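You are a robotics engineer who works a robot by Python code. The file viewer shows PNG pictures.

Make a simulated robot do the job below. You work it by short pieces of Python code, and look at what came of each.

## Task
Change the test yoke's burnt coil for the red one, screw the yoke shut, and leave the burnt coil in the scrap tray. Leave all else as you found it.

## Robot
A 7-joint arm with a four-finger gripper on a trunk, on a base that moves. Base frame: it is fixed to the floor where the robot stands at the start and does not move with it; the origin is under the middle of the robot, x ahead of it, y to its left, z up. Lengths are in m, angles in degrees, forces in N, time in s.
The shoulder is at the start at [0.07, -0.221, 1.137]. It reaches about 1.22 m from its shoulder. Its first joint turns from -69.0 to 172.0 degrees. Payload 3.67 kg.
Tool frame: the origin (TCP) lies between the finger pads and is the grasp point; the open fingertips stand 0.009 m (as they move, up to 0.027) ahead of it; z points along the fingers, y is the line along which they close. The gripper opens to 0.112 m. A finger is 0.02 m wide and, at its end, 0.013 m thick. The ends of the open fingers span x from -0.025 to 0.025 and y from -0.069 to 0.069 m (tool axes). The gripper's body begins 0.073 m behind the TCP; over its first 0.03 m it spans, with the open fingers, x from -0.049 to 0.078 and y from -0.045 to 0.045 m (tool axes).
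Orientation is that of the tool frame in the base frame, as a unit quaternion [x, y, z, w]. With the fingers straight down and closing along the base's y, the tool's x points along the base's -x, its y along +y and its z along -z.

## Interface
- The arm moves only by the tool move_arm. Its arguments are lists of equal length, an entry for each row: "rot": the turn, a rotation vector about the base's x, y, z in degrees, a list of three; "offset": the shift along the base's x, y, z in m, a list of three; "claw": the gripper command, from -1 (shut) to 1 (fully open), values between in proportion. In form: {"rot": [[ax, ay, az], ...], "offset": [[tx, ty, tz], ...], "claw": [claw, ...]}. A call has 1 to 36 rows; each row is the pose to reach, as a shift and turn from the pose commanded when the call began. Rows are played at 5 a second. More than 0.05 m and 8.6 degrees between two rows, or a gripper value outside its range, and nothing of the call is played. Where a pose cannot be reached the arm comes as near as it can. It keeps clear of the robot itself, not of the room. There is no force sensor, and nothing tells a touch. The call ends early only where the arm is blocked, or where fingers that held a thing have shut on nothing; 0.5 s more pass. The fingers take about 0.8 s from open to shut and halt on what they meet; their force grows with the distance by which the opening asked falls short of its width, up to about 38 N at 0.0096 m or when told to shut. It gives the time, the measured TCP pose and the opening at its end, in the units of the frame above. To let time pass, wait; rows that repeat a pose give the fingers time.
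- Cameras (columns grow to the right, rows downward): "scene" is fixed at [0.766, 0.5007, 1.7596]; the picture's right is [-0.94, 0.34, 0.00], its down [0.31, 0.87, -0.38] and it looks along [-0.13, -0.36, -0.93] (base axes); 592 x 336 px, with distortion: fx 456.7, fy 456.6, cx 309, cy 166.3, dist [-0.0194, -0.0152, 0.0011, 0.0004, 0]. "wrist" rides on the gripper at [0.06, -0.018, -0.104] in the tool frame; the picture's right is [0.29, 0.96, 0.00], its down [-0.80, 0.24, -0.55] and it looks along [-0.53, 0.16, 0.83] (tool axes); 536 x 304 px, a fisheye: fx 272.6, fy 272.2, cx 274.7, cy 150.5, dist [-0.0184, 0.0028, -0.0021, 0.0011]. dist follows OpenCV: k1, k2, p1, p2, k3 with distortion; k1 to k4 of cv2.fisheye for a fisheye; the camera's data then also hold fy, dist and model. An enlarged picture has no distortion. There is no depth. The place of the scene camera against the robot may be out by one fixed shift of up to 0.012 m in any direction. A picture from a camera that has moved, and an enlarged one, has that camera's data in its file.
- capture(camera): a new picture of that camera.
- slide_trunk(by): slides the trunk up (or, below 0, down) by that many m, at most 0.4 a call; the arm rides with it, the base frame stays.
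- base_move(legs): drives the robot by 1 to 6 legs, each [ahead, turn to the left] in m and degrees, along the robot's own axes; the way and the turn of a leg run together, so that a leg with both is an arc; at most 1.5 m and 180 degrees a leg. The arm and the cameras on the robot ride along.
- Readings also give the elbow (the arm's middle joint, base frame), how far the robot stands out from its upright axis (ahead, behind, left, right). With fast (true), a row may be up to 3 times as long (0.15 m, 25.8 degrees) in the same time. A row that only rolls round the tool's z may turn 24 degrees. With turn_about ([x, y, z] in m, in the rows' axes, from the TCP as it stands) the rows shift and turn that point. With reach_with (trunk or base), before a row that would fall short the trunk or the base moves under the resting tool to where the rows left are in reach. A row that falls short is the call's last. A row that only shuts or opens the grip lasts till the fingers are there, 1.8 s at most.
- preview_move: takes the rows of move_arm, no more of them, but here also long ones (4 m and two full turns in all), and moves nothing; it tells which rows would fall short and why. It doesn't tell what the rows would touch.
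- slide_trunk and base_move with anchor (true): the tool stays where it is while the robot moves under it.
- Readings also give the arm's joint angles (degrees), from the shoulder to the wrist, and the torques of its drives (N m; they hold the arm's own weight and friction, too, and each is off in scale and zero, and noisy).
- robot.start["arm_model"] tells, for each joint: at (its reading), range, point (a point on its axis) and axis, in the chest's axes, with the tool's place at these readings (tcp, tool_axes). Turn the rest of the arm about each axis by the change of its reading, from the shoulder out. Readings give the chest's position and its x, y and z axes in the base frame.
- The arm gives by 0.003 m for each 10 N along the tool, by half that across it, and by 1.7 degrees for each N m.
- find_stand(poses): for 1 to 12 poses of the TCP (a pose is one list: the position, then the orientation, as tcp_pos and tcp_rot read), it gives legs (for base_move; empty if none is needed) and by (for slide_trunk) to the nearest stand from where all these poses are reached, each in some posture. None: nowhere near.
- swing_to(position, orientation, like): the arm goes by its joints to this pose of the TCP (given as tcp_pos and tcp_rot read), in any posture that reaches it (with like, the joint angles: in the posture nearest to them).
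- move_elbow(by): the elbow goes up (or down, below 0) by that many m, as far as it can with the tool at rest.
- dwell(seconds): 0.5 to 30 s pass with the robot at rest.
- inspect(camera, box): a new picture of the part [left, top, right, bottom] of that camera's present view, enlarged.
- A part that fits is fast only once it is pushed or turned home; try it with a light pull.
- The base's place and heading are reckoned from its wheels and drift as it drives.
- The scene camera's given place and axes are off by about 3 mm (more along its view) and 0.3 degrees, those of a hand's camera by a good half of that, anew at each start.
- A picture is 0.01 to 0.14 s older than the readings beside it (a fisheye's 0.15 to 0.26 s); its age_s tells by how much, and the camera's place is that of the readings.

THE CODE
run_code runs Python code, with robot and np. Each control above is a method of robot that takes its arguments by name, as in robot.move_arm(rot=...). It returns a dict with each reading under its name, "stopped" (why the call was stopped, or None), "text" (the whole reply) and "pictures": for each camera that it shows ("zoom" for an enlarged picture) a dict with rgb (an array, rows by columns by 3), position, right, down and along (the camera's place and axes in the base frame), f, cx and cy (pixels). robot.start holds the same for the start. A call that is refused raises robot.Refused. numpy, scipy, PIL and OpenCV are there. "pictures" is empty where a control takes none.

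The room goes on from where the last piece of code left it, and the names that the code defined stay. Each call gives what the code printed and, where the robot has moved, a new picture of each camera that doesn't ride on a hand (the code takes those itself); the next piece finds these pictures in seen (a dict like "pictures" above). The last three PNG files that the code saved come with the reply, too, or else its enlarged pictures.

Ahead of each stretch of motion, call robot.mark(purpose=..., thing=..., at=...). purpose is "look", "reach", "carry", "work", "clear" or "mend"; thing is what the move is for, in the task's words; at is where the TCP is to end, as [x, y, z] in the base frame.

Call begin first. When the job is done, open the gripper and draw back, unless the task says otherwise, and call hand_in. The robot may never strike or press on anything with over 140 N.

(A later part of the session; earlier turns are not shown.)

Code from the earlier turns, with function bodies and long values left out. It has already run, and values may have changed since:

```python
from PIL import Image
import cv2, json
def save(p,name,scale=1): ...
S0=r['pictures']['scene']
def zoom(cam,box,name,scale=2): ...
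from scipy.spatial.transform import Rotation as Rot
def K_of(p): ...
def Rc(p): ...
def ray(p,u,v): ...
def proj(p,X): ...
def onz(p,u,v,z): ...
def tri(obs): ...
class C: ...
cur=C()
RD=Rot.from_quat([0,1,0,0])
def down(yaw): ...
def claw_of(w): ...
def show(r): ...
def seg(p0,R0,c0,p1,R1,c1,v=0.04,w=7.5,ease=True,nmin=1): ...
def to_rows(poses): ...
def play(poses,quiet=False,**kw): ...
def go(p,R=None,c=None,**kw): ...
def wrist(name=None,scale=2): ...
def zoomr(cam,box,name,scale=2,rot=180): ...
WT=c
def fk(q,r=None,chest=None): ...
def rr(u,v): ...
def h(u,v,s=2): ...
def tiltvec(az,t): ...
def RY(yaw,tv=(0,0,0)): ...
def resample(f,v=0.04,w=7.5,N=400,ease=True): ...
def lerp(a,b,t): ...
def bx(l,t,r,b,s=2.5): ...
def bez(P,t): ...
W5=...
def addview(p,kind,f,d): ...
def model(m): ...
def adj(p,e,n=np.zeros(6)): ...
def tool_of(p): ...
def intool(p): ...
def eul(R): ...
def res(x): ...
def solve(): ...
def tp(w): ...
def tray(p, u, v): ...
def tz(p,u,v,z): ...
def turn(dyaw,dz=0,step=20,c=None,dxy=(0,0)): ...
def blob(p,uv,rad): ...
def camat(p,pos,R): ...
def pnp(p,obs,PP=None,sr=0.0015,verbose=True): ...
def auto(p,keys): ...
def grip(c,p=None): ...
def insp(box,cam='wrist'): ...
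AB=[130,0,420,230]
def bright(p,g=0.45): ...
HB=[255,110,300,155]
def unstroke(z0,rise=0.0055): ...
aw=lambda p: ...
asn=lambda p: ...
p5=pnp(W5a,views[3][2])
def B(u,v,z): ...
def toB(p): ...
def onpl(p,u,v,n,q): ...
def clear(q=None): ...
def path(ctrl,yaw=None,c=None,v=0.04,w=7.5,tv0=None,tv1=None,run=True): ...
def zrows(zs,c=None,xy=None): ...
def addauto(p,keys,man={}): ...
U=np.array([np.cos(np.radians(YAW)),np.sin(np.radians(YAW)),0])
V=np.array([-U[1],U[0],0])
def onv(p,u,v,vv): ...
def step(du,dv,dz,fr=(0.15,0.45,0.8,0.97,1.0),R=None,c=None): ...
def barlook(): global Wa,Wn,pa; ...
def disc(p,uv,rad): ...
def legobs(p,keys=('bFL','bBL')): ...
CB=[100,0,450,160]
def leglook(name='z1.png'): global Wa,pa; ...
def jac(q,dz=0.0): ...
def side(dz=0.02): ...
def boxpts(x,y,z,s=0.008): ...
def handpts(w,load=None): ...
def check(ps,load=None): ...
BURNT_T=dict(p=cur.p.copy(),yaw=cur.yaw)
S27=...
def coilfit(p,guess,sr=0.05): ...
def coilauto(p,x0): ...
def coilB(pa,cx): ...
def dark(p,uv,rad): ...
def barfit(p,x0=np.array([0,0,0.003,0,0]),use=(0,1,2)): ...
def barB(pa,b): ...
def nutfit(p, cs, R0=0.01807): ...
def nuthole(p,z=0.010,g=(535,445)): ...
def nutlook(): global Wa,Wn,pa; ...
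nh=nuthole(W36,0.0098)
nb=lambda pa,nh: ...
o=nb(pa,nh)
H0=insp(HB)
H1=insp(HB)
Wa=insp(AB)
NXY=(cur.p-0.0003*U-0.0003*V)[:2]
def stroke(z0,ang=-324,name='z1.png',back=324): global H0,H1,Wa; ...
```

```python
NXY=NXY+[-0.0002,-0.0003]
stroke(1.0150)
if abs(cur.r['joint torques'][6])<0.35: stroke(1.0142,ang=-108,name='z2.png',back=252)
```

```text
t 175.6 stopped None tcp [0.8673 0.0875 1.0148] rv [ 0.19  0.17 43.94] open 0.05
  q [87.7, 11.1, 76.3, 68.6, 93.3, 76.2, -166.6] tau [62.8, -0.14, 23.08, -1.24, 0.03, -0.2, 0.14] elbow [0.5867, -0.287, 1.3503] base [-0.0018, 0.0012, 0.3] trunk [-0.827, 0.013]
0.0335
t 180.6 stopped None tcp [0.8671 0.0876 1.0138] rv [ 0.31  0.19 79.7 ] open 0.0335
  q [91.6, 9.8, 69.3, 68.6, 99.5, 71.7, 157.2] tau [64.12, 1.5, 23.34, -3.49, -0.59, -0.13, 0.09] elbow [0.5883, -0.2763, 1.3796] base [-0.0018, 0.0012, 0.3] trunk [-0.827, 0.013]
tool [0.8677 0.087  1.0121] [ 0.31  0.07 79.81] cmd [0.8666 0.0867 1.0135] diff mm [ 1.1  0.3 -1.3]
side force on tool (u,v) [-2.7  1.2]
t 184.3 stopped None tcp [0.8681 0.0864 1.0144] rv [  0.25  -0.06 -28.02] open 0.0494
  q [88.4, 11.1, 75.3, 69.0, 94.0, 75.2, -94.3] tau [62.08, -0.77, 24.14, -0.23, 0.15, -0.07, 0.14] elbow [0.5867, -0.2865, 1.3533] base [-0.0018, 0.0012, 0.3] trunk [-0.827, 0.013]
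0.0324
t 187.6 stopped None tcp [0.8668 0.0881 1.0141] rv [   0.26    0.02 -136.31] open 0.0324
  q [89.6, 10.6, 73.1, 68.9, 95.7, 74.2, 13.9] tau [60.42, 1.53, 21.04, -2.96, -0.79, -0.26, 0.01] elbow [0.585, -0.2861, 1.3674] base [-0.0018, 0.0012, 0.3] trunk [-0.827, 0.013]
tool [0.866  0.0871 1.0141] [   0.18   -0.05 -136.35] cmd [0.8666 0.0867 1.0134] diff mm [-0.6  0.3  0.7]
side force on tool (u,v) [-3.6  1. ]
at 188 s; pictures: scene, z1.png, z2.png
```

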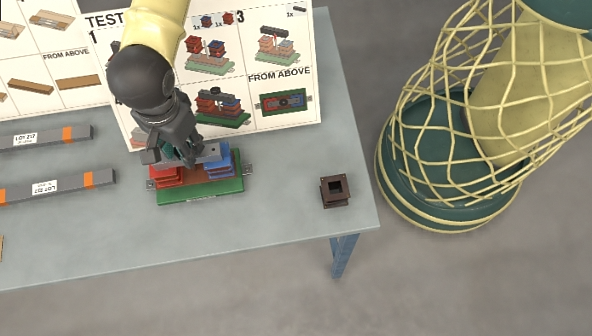

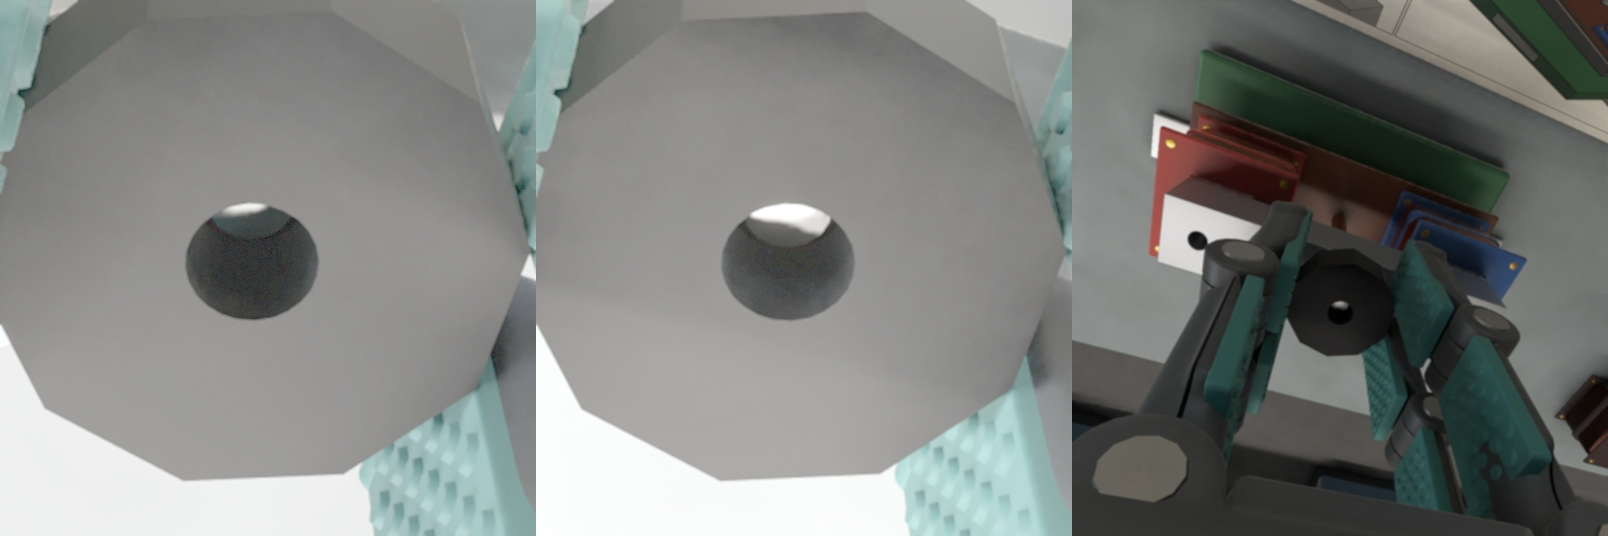

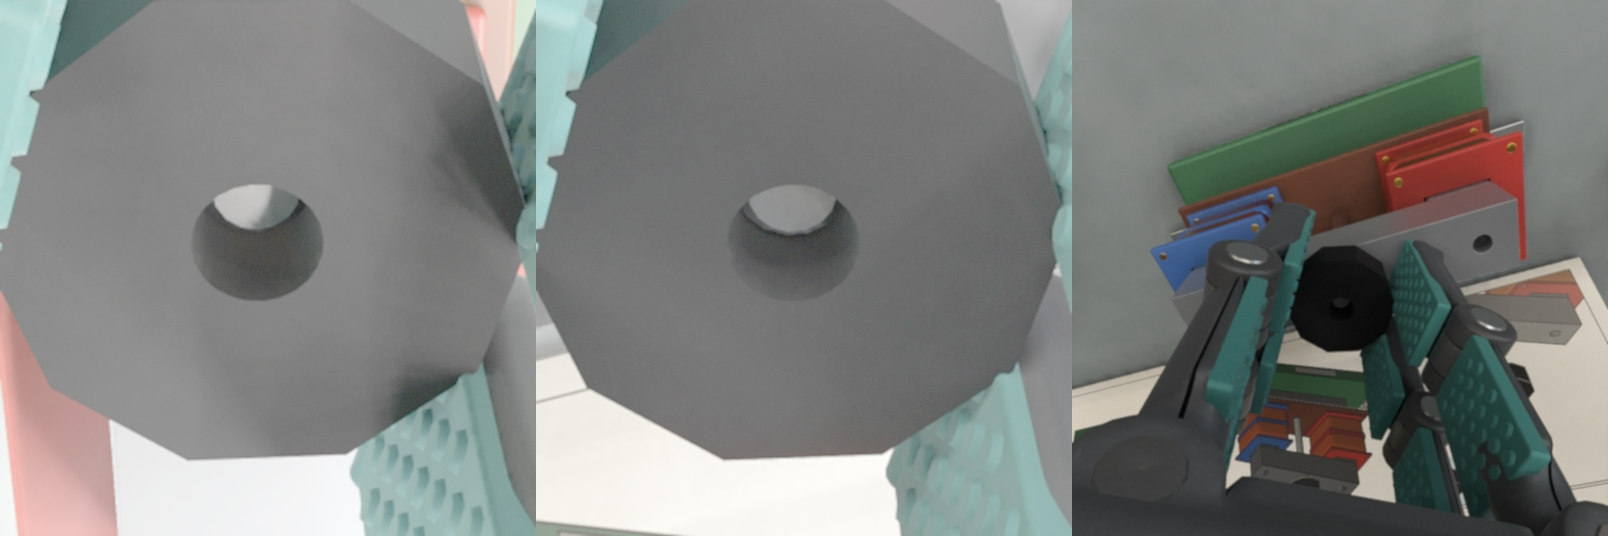

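```python
from scipy.ndimage import map_coordinates
def edgeang(p):
    im=cv2.GaussianBlur(bright(p,.35).astype(float).mean(2),(0,0),1.0); xs=np.arange(235,300,3); ys=[]
    for x in xs:
        g=np.abs(np.gradient(im[425:495,x])); ys.append(425+g.argmax())
    return np.degrees(np.arctan(np.polyfit(xs,ys,1)[0]))
a0=edgeang(H1); print(a0); Hs=[H1]; tot=0
for i in range(6):
    d=-24 if i==0 else -12; y0=cur.yaw
    r=play([(cur.p.copy(),RY(y0+d*f),-1) for f in ((0.3,0.7,1.0) if i==0 else (0.55,1.0))],quiet=True); cur.yaw=y0+d; tot+=d
    H=insp(HB); Hs.append(H); a=edgeang(H)
    print(tot,r['stopped'],'tau7',r['joint torques'][6],'open',r['opening'],'edge',round(a,1),'yaw lag',round(((tool_of(H)[1]*cur.R.inv()).as_rotvec(degrees=True))[2],2),r['joint torques'])
    if r['stopped'] or abs(r['joint torques'][6]-0.07)>0.3 or abs(a-a0)>2: break
Image.fromarray(np.hstack([bright(w,.35) for w in (Hs[0],Hs[-2],Hs[-1])])).save('z1.png')
```

```text
-1.9080752219281436
-24 None tau7 -0.1 open 0.0324 edge -2.1 yaw lag -0.19 [60.96, 2.51, 20.48, -2.68, -0.67, -0.54, -0.1]
-36 None tau7 0.16 open 0.0324 edge -2.2 yaw lag -0.05 [62.31, 3.6, 20.88, -3.74, -1.15, -0.9, 0.16]
-48 None tau7 0.23 open 0.0324 edge -2.3 yaw lag 0.21 [63.59, 1.46, 23.63, -3.64, -1.09, -1.37, 0.23]
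-60 None tau7 0.39 open 0.0321 edge -3.1 yaw lag 0.61 [60.81, 1.14, 22.34, -2.68, -0.31, -0.92, 0.39]
at 191 s; pictures: scene, z1.png
```

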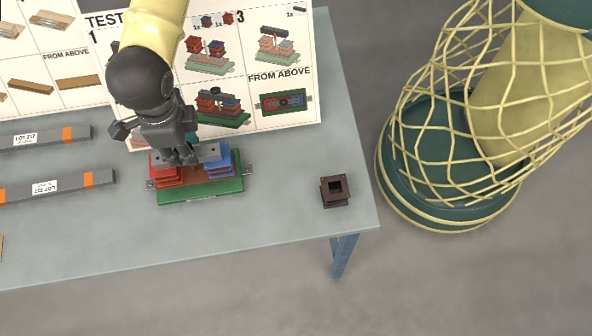

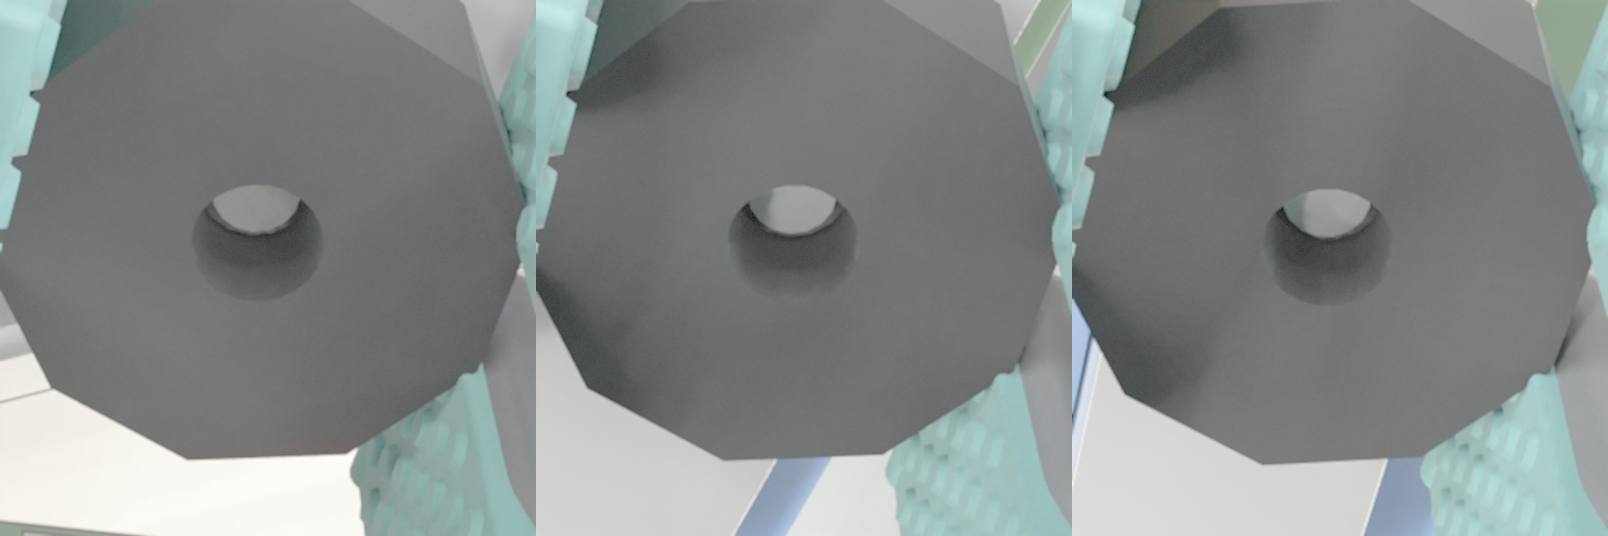

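```python
for i in range(5):
    d=-9; y0=cur.yaw
    r=play([(cur.p.copy(),RY(y0+d*f),-1) for f in (0.55,1.0)],quiet=True); cur.yaw=y0+d; tot+=d
    H=insp(HB); Hs.append(H); a=edgeang(H)
    print(tot,r['stopped'],'tau7',r['joint torques'][6],'open',r['opening'],'edge',round(a,1),'yaw lag',round(((tool_of(H)[1]*cur.R.inv()).as_rotvec(degrees=True))[2],2),r['joint torques'])
    if r['stopped'] or r['joint torques'][6]>0.8 or abs(a-a0)>4: break
Image.fromarray(np.hstack([bright(w,.35) for w in (Hs[0],Hs[-2],Hs[-1])])).save('z1.png')
```

```text
-69 None tau7 0.54 open 0.0317 edge -4.8 yaw lag 1.12 [61.55, 1.78, 22.48, -2.76, 0.13, -0.31, 0.54]
-78 None tau7 0.76 open 0.0317 edge -8.3 yaw lag 1.47 [62.08, 1.87, 22.01, -2.23, 0.3, -0.1, 0.76]
at 192 s; pictures: scene, z1.png
```

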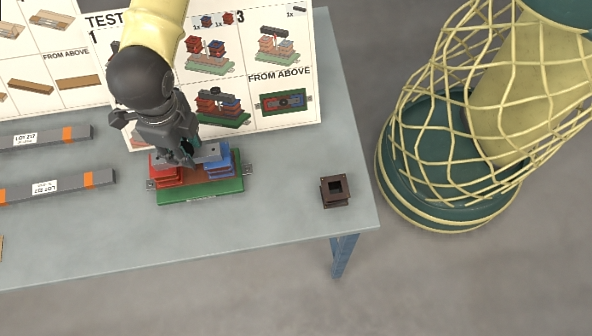

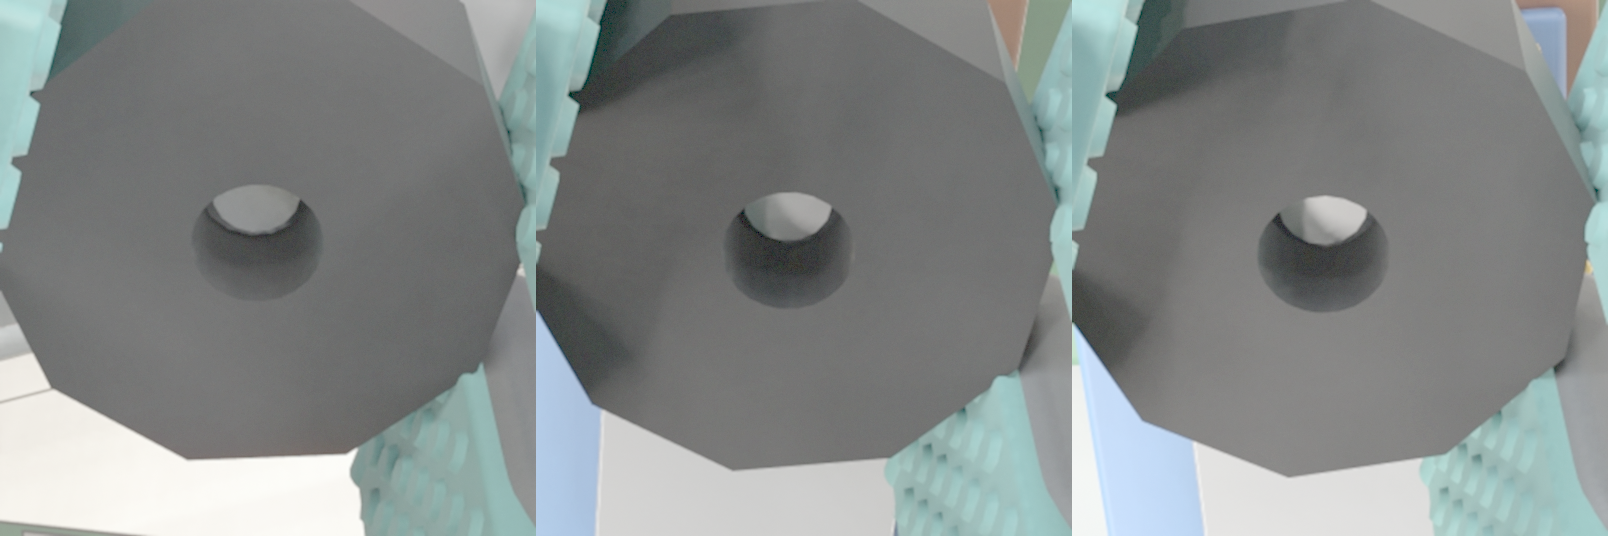

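```python
robot.mark(purpose='clear',thing="test yoke's nut",at=B(0,0,1.07).tolist())
grip(claw_of(0.056))
rv=np.array([onz(asn(S27),*h(*uv),0.9133) for uv in ((444.5,158),(622,130),(658,297),(478.5,327))]); BC=rv.mean(0); print(BC,BURNT_T['p'],np.degrees(np.arctan2(*(rv[0]-rv[1])[[1,0]])))
BC[2]=0.899
robot.mark(purpose='reach',thing='burnt coil',at=BC.tolist())
p0=cur.p.copy(); y0=cur.yaw; ctrl=[p0,B(0,0,1.09),B(-0.03,0.01,1.10),BC+[0,0,0.20],BC+[0,0,0.13],BC+[0,0,0.055]]
sm=lambda t:(lambda s:s*s*(3-2*s))(np.clip(t,0,1))
ps=resample(lambda t:(bez(ctrl,t),RY(lerp(y0,-99.8,sm((t-0.05)/0.9))),float(lerp(claw_of(0.056),claw_of(0.076),min(1,2*t)))),w=8.2)
ps+=[(BC+[0,0,dz],ps[-1][1],claw_of(w)) for dz,w in ((0.04,.076),(0.022,.076),(0.008,.072),(0.001,.066),(0,.066))]
print(np.array([toB(p[0]) for p in ps]))
play(ps); cur.yaw=-99.8; print(clear())
W40=zoom('wrist',CB,'z1.png'); cx6=coilauto(W40,np.array([0,0,-0.0145,0,0,0]))
Z40=zoom('scene',[140,135,260,210],'z2.png')
```

```text
[0.6144 0.2207 0.9133] [0.6164 0.2209 0.8985] -10.012019637004826
[[-0.001   0.0001  1.0261]
 [-0.0087  0.0028  1.0533]
 [-0.0269  0.0088  1.0699]
 [-0.0459  0.0151  1.0774]
 [-0.0655  0.0216  1.0814]
 [-0.0857  0.0282  1.0832]
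 [-0.1061  0.0349  1.0834]
 [-0.1266  0.0417  1.0821]
 [-0.147   0.0484  1.0795]
 [-0.1671  0.055   1.0755]
 [-0.1868  0.0615  1.0701]
 [-0.2058  0.0677  1.0631]
 [-0.224   0.0737  1.0539]
 [-0.2409  0.0793  1.0418]
 [-0.2563  0.0843  1.0248]
 [-0.2688  0.0884  0.9953]
 [-0.2718  0.0894  0.9667]
 [-0.2719  0.0894  0.954 ]
 [-0.2719  0.0894  0.939 ]
 [-0.2719  0.0894  0.921 ]
 [-0.2719  0.0894  0.907 ]
 [-0.2719  0.0894  0.9   ]
 [-0.2719  0.0894  0.899 ]]
t 197.4 stopped None tcp [0.615  0.2204 0.899 ] rv [ -0.31  -0.19 -99.65] open 0.0657
  q [84.2, 3.5, 67.1, 91.9, 83.1, 67.3, 10.6] tau [52.91, -1.81, 24.7, 1.55, 0.04, -0.21, 0.07] elbow [0.5872, -0.2215, 1.3118] base [-0.0018, 0.0012, 0.3] trunk [-0.827, 0.013]
[0.12  0.429]
{'nl': [437.0, 626.0], 'nr': [688.0, 695.0], 'fl': [392.0, 826.0], 'fr': [599.0, 873.0], 'bl': [467.0, 540.0], 'br': [647.0, 593.0]}
coil in tool mm [  0.85  -1.75 -14.01] deg [-0.24  0.61 -0.09] rms 0.4
at 197 s; pictures: scene, z1.png, z2.png
```

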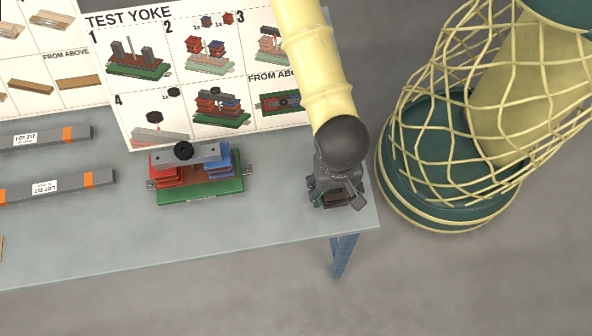

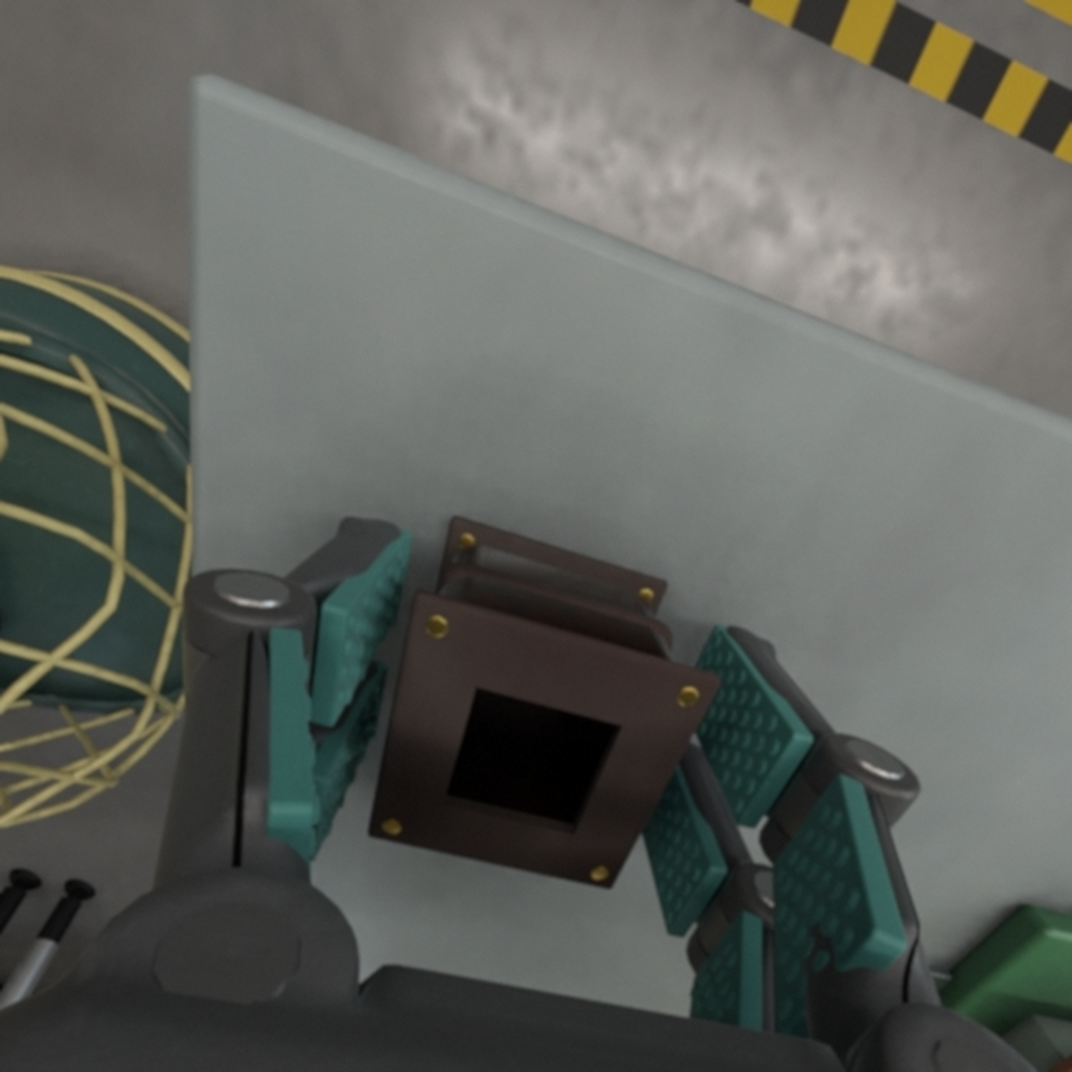

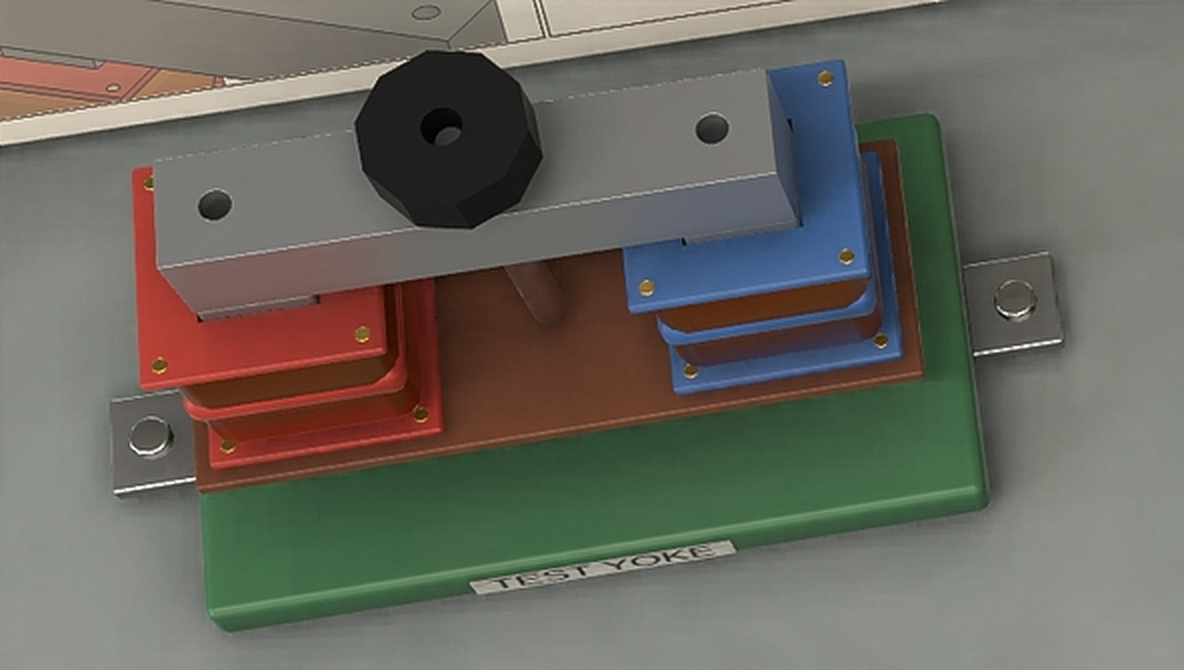

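```python
pp=cur.p+cur.R.apply([0,-0.0014,0])
play([(pp,cur.R,claw_of(0.058)),(pp,cur.R,-1)])
tc=np.array([onz(aw(WT),*rr(*uv),0.896) for uv in ((170,335),(262,507),(840,607),(688,425))]); TRAY=tc.mean(0); print(toB(tc),TRAY)
robot.mark(purpose='carry',thing='burnt coil',at=[TRAY[0],TRAY[1],0.902])
if abs(cur.r['opening']-0.05)<0.003:
    path([pp+[0,0,0.16],[0.55,0.13,1.14]],yaw=-55,w=8.2)
W41=wrist('z1.png',2)
legs=[[0,75],[0.43,0],[0.83,-85],[0.34,0],[0.262,-50]]
def simlegs(legs,x,y,hd):
    out=[]
    for d,a in legs:
        for i in range(50):
            hd+=a/100; x+=d/50*np.cos(np.radians(hd)); y+=d/50*np.sin(np.radians(hd)); hd+=a/100; out.append((x,y,hd))
    return np.array(out)
tr=simlegs(legs,0,0,0.0); tb=toB(np.c_[tr[:,:2],0*tr[:,0]])
du=np.maximum(0,-0.353-tb[:,0]); dv=np.maximum(0,tb[:,1]-0.17); print('min dist to bench',np.hypot(du,dv).min(),'ends',tb[49::50],tr[-1])
hp=np.array([Rot.from_euler('z',t[2],degrees=True).apply(cur.p)+[t[0],t[1],0] for t in tr]); print('hand max v',toB(hp)[:,1].max(),'end',toB(hp[-1]),'cabinet v',toB([0.7214,1.4161,0]),toB([-0.2059,1.5855,0]))
print(cur.r['stands out'], Rot.from_euler('z',-tr[-1,2],degrees=True).apply(TRAY-[tr[-1,0],tr[-1,1],0]))
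```

```text
t 198.2 stopped None tcp [0.6137 0.2216 0.9006] rv [ -0.31  -0.19 -99.65] open 0.0501
  q [84.2, 3.5, 67.1, 92.0, 83.1, 67.3, 10.7] tau [52.75, -1.42, 22.96, 1.21, -0.27, -0.06, 0.13] elbow [0.5872, -0.2215, 1.3118] base [-0.0018, 0.0012, 0.3] trunk [-0.827, 0.013]
[[ 0.7834 -0.099   0.896 ]
 [ 0.654  -0.1006  0.896 ]
 [ 0.6604 -0.2595  0.896 ]
 [ 0.7902 -0.2577  0.896 ]] [ 1.5487 -0.2119  0.896 ]
t 200.8 stopped None tcp [0.5497 0.1322 1.1385] rv [  0.    -0.26 -54.77] open 0.0501
  q [100.7, 16.9, 77.4, 115.5, 95.2, 77.3, -28.2] tau [50.83, 3.13, 26.7, -1.02, 0.19, -0.27, 0.03] elbow [0.5717, -0.3376, 1.4649] base [-0.0018, 0.0012, 0.3] trunk [-0.827, 0.013]
  arm axis to sheets [0.276 0.505]
min dist to bench 0.42429728125102417 ends [[-0.8402 -0.2318  0.    ]
 [-0.8006  0.1964  0.    ]
 [-0.2408  0.7044  0.    ]
 [ 0.0992  0.7027  0.    ]
 [ 0.3287  0.5943  0.    ]] [  1.2916   0.6169 -60.    ]
hand max v 1.0268580457449057 end [0.7801 0.2543 1.14  ] cabinet v [-0.3682  1.2858  0.    ] [-1.3108  1.2962  0.    ]
[0.649, 0.28, 0.3, 0.415] [ 0.8463 -0.1918  0.896 ]
at 201 s; pictures: scene, z1.png
```

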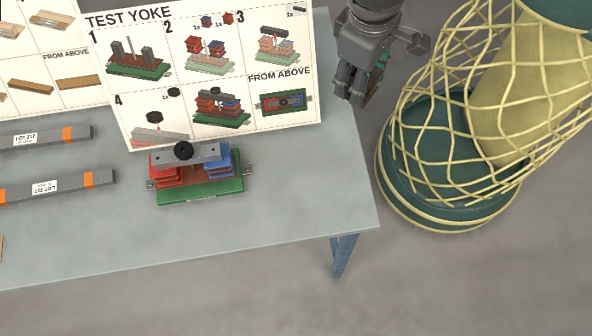

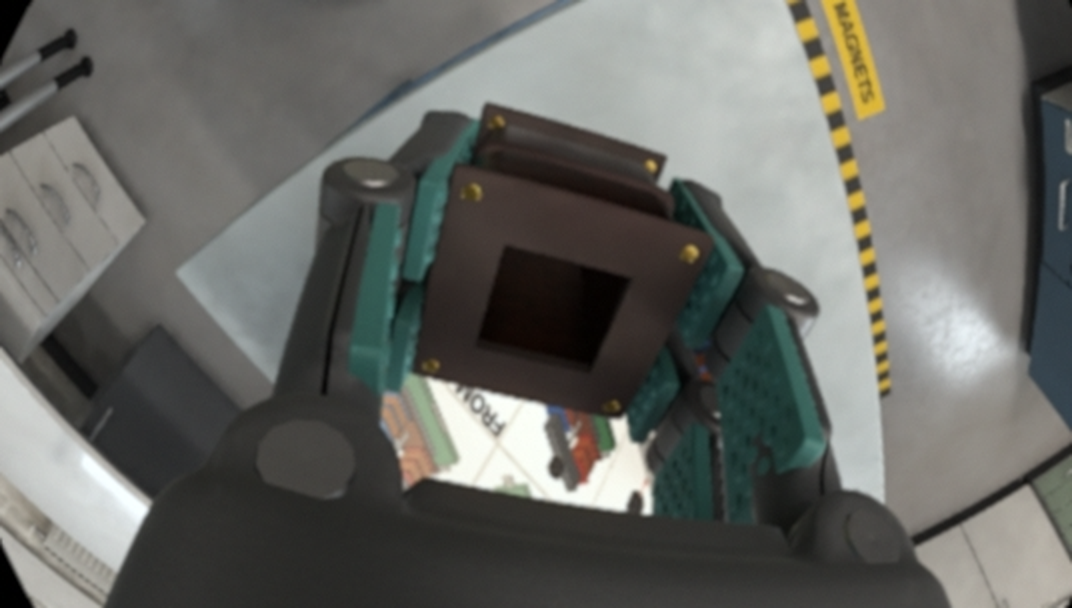

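```python
r=robot.base_move(legs=legs[:4]); cur.r=r; print(r['text'])
W42=wrist('z1.png',2.5)
```

```text
time_s: 213.9
tcp_pos: [1.6711, 0.7713, 1.1391]
tcp_rot: [0.556, 0.831, 0.0, 0.002]
opening: 0.0501
joint angles: [100.7, 16.8, 77.4, 115.5, 95.2, 77.2, -28.2]
joint torques: [50.77, 2.27, 26.57, -1.82, -0.08, -0.22, 0.04]
elbow: [1.5872, 0.3088, 1.4655]
trunk travel left (down, up): [-0.826, 0.014]
robot x, y, heading: [1.1058, 0.7647, -12.8]
stands out: [0.648, 0.28, 0.3, 0.414]
chest position: [1.104, 0.7632, 1.3776]
chest axes: [[0.9755, -0.22, 0.0001], [0.22, 0.9755, 0.0002], [-0.0002, -0.0002, 1.0]]
cut short: leg 3
at 214 s; pictures: scene, z1.png
```

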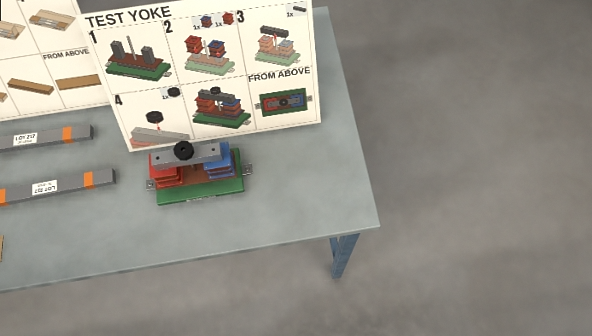

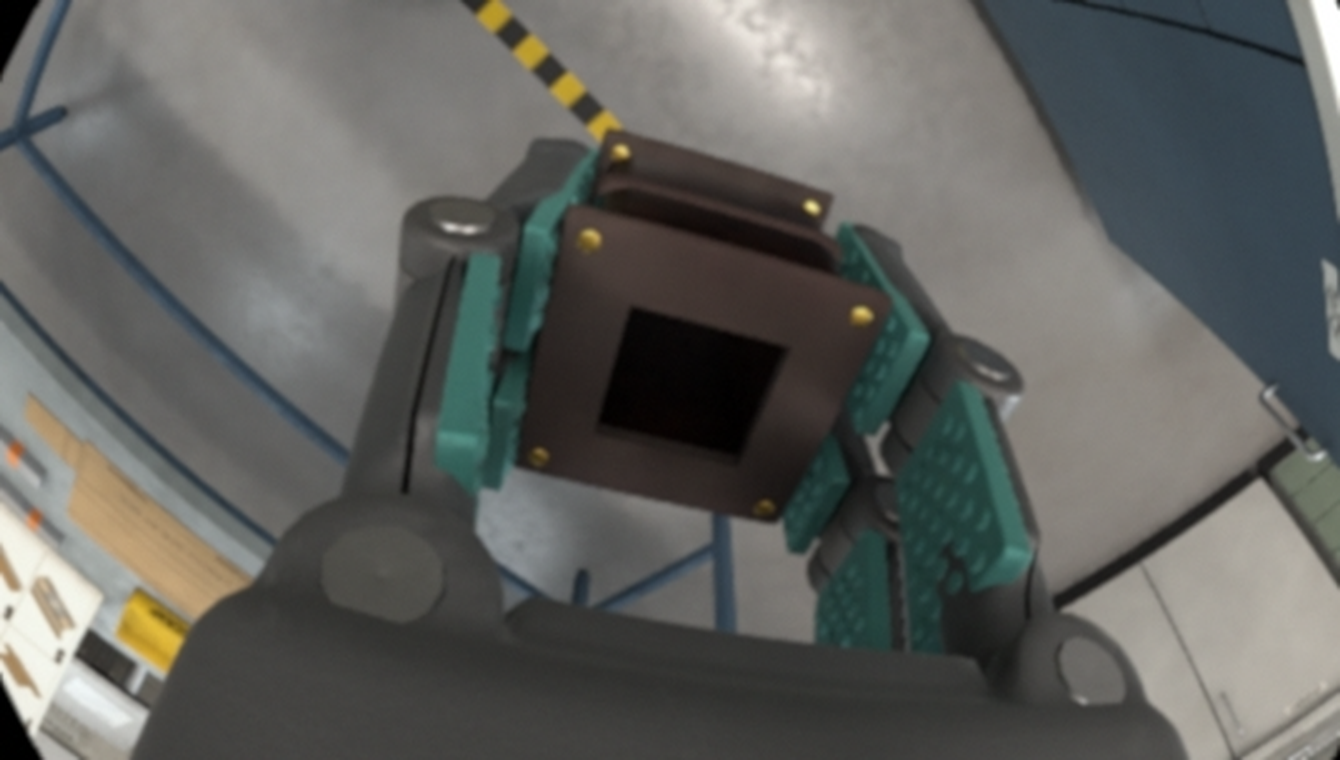

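```python
print(r['stopped'],toB([1.1058,0.7647,0]))
q=aw(W42)
print('cardboard corner',toB(onz(q,*h(29,394,2.5),0.862)),'was',toB(onz(camat(W5,*p5),*h(156,324,2.5),0.862)))
print('cab',toB(onz(q,*h(1110,240,2.5),0.0)),toB(onz(q,*h(975,0,2.5),0.0)))
S42=robot.capture(camera='scene')['pictures']['scene']
for nm,(l,t,r_,b) in dict(sheet=(90,10,320,130),left=(0,0,115,270),corner=(330,215,400,285)).items():
    g=lambda p:p['rgb'][t:b,l:r_].astype(np.float32).mean(2); print(nm,cv2.phaseCorrelate(g(S0),g(S42)))
```

```text
None [0.1206 0.7086 0.    ]
cardboard corner [0.3768 0.1411 0.862 ] was [0.4081 0.1107 0.862 ]
cab [1.6043 1.2666 0.    ] [0.976  1.2557 0.    ]
sheet ((0.013137837709692235, -0.042523762722282754), 0.9986180600855086)
left ((0.0139167472286843, -0.030184845670731875), 0.9860478838873499)
corner ((0.03920483191804891, -0.04754393391432643), 0.9167092680747126)
at 214 s; pictures: none, as the robot has not moved
```

```python
r=robot.base_move(legs=[[0.2,-47]]); cur.r=r; print(r['text'])
W43=wrist('z1.png',2.5); p,R=tool_of(W43); cur.p=(p+np.array(r['tcp_pos']))/2; cur.R=R; cur.yaw=(R*RD.inv()).as_euler('xyz',degrees=True)[2]; cur.R=RY(cur.yaw); print(toB(cur.p),cur.yaw)
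W43a=zoom('wrist',[0,0,536,304],'z2.png')
```

```text
time_s: 216.6
tcp_pos: [1.6487, 0.2248, 1.1406]
tcp_rot: [0.849, 0.529, -0.001, 0.001]
opening: 0.0501
joint angles: [100.8, 16.8, 77.4, 115.6, 95.2, 77.2, -28.1]
joint torques: [50.87, 2.03, 25.82, -1.48, -0.04, 0.03, 0.09]
elbow: [1.2485, -0.0168, 1.4649]
trunk travel left (down, up): [-0.826, 0.014]
robot x, y, heading: [1.2658, 0.6505, -61.3]
stands out: [0.647, 0.28, 0.3, 0.414]
chest position: [1.2701, 0.6435, 1.3777]
chest axes: [[0.4802, -0.8771, 0.0003], [0.8771, 0.4802, -0.0003], [0.0001, 0.0004, 1.0]]
[0.7475 0.2681 1.1402] -116.11123795359424
at 217 s; pictures: scene, z1.png, z2.png
```

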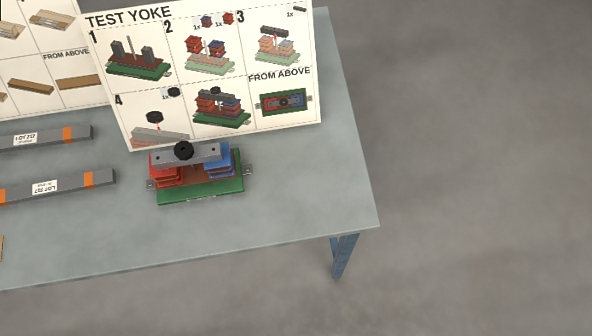

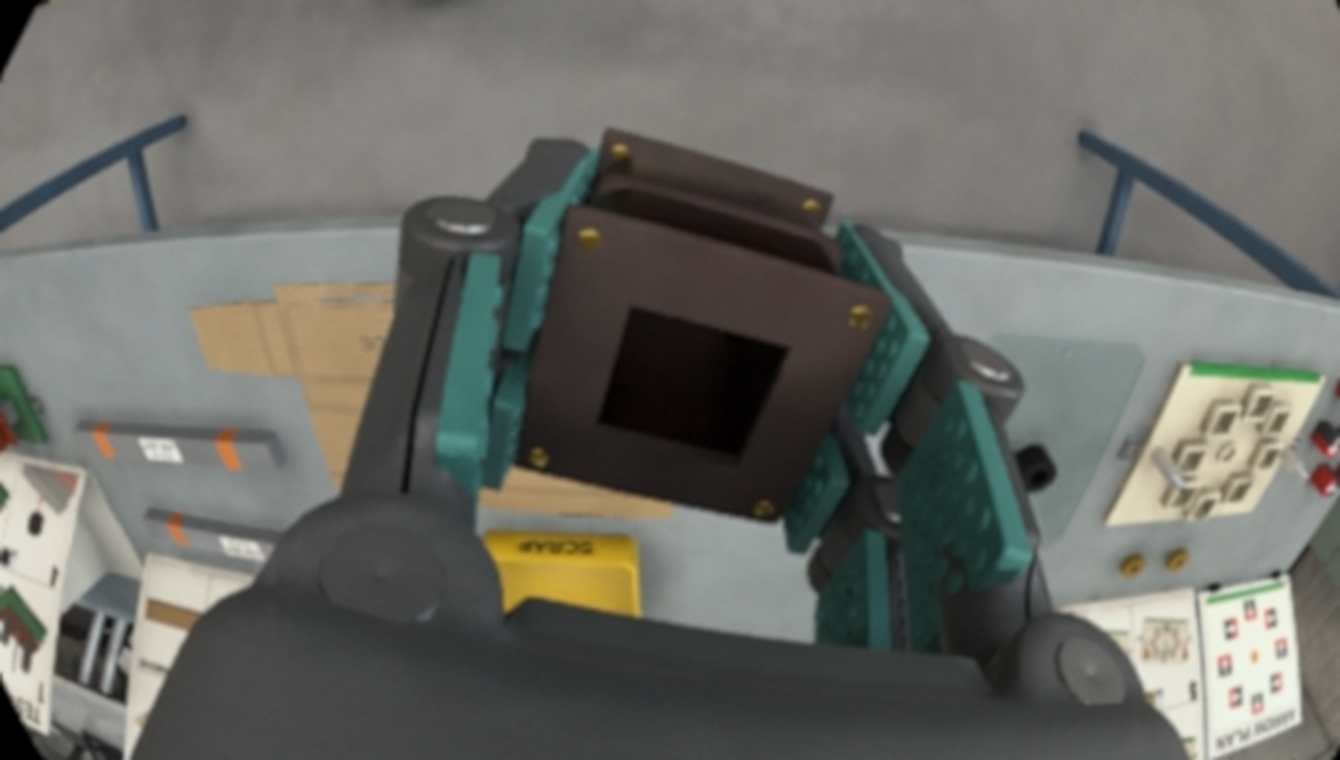

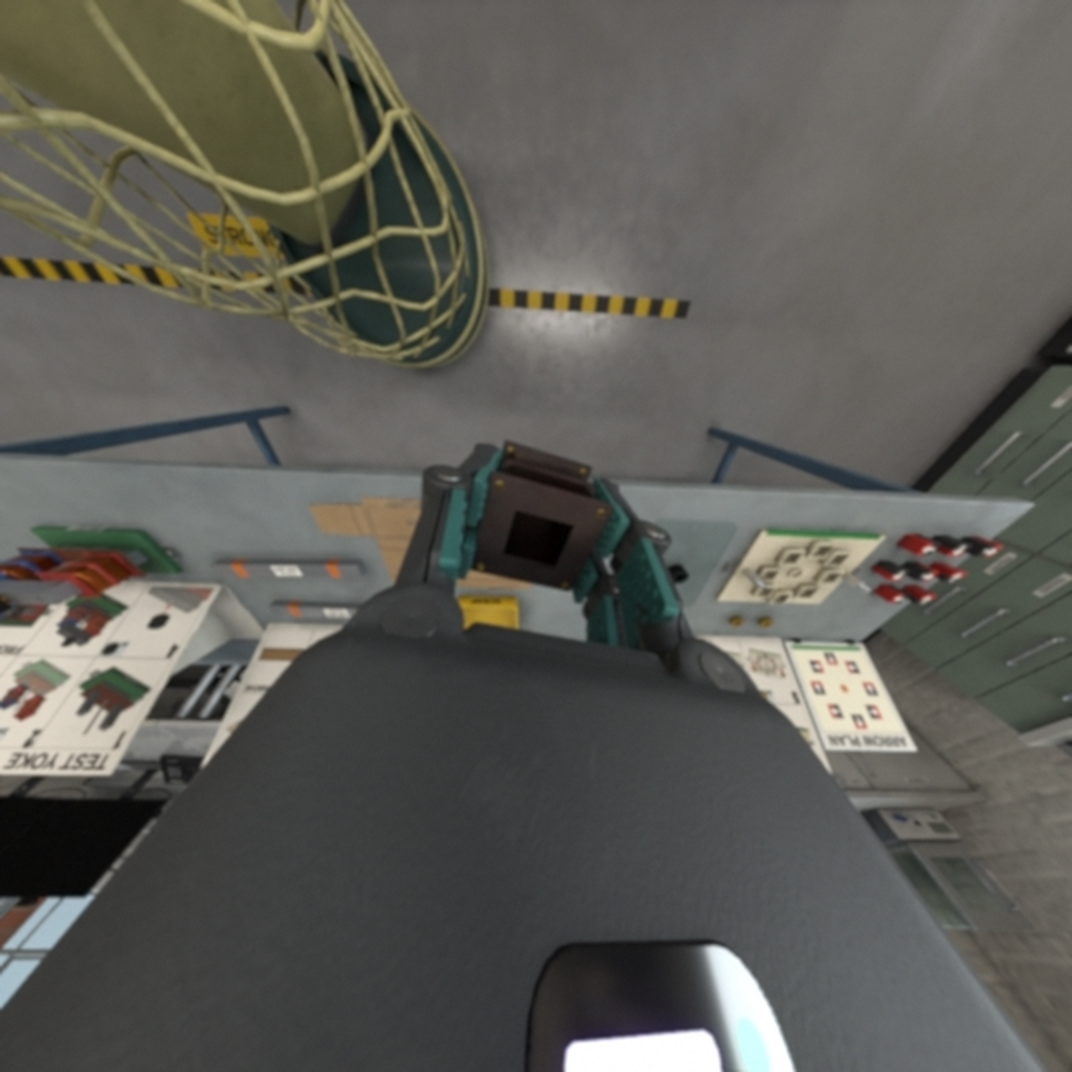

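```python
W43b=zoom('wrist',[180,195,280,260],'z1.png')
q=aw(W43)
e=np.array([onz(aw(W43a),*h(*uv),0.859) for uv in ((20,456),(1032,504))]); print('edge',toB(e),np.degrees(np.arctan2(*(e[1]-e[0])[[1,0]])))
print('cardboard',toB(onz(q,*h(191,310,2.5),0.862)))
print('tray bottom',toB(onz(q,*h(484,532,2.5),0.861)),toB(onz(q,*h(637,536,2.5),0.861)))
```

```text
edge [[-0.0339  0.2167  0.859 ]
 [ 1.6078  0.1441  0.859 ]] -12.246507265415685
cardboard [0.3642 0.1367 0.862 ]
tray bottom [ 0.5784 -0.085   0.861 ] [ 0.7098 -0.0838  0.861 ]
at 217 s; pictures: z1.png
```

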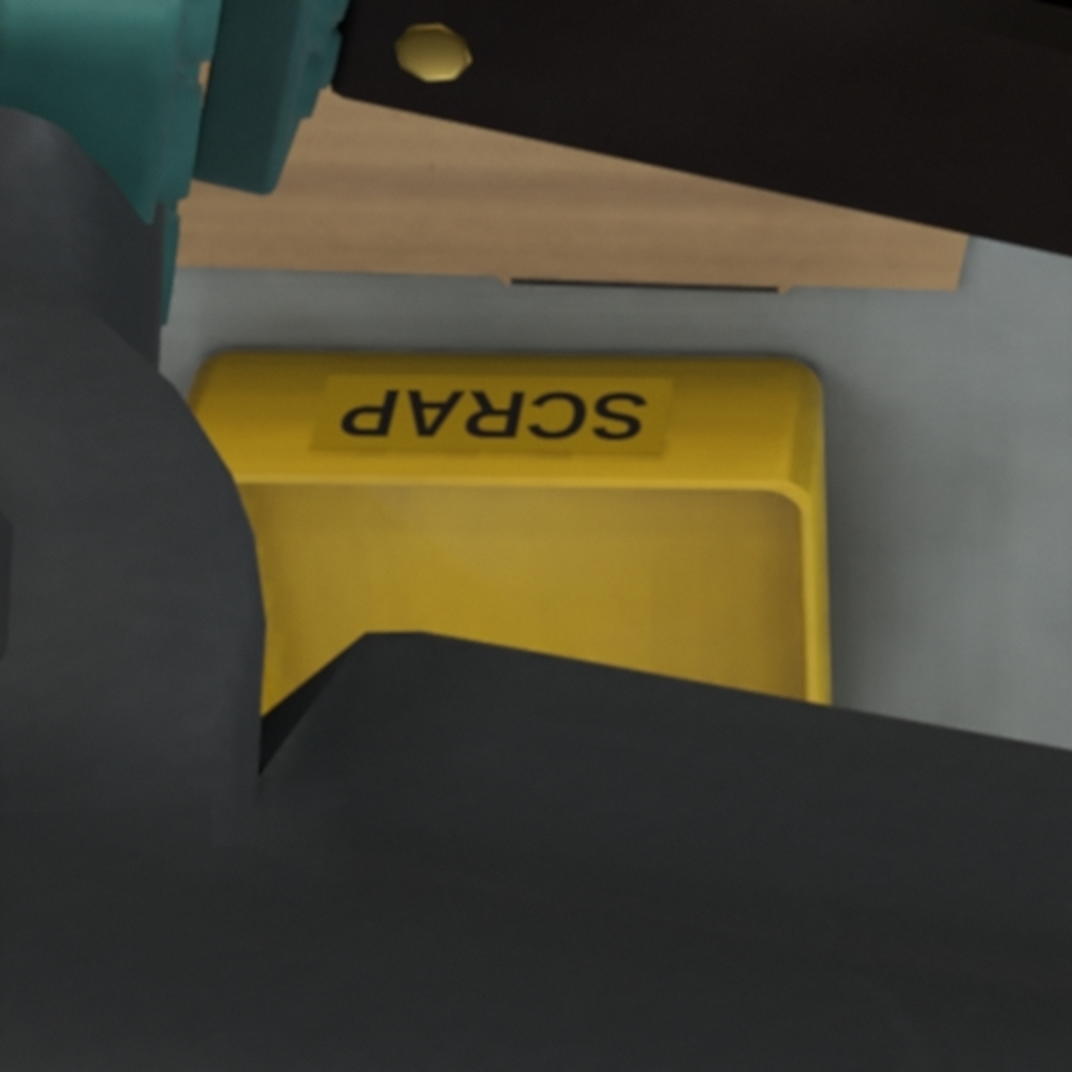

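```python
qb=aw(W43b); a=onz(qb,*h(208,351),0.861); b=onz(qb,*h(822,358),0.861); print(toB(a),toB(b)); print('rim',onv(qb,*h(600,484),toB(a)[1]))
tu=(b-a)/np.linalg.norm(b-a); tv_=np.array([-tu[1],tu[0],0]); tyaw=np.degrees(np.arctan2(tu[1],tu[0])); TC=(a+b)/2-0.080*tv_; TC[2]=0.985; print(toB(TC),tyaw)
robot.mark(purpose='carry',thing='burnt coil',at=[TC[0],TC[1],0.902])
ctrl=[TC+[0,0,0.16]+0.03*tv_,TC]
t=robot.preview_move(**to_rows(path(ctrl,yaw=tyaw,run=False,w=8.2)+[(TC-[0,0,0.085],RY(tyaw),-1)]))['text']; print(t)
if t.startswith('every'):
    path(ctrl,yaw=tyaw,w=8.2)
    W44=wrist('z1.png',2.5); W44a=zoom('wrist',[60,0,480,280],'z2.png'); tp(W44)
```

```text
[ 0.5827 -0.0821  0.861 ] [ 0.7106 -0.0839  0.861 ]
rim [ 0.6687 -0.0821  0.8957]
[ 0.6455 -0.163   0.985 ] -10.513960907247034
would fall short: row 16, 17, 18, 19 (row 16: joint 7 at its end (1 is at the shoulder); short by 0.011 m and 3.0 degrees; another posture of the arm reaches the last pose; with reach_with the robot looks for a place from which the rows are in reach)
at 217 s; pictures: scene
```

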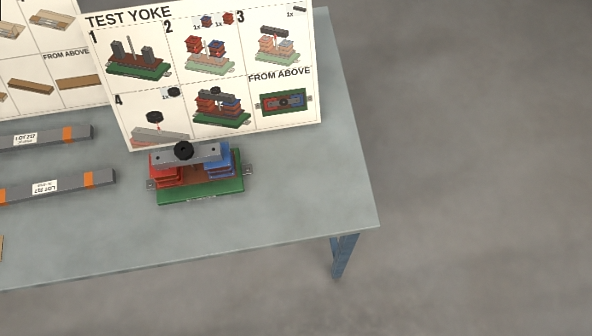

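```python
ty=tyaw-180
t=robot.preview_move(**to_rows(path(ctrl,yaw=ty,run=False,w=8.2)+[(TC-[0,0,0.085],RY(ty),-1)]))['text']; print(t)
if t.startswith('every'):
    path(ctrl,yaw=ty,w=8.2)
    W44=wrist('z1.png',2.5); W44a=zoom('wrist',[60,0,480,280],'z2.png'); tp(W44)
```

```text
every row is in reach
t 220.9 stopped None tcp [ 1.4749 -0.1821  0.9842] rv [  0.02  -0.23 169.33] open 0.0501
  q [91.1, 39.3, 68.6, 87.6, 91.8, 69.5, -2.8] tau [58.75, -0.85, 26.33, -1.31, 0.09, -0.17, 0.06] elbow [1.0444, -0.04, 1.3738] base [1.2658, 0.6506, -61.3] trunk [-0.826, 0.014]
  arm axis to sheets [0.279 0.22 ]
tool [ 1.475  -0.1823  0.9838] [ -0.08  -0.17 169.37] cmd [ 1.476  -0.1829  0.985 ] diff mm [-1.   0.6 -1.2]
at 221 s; pictures: scene, z1.png, z2.png
```

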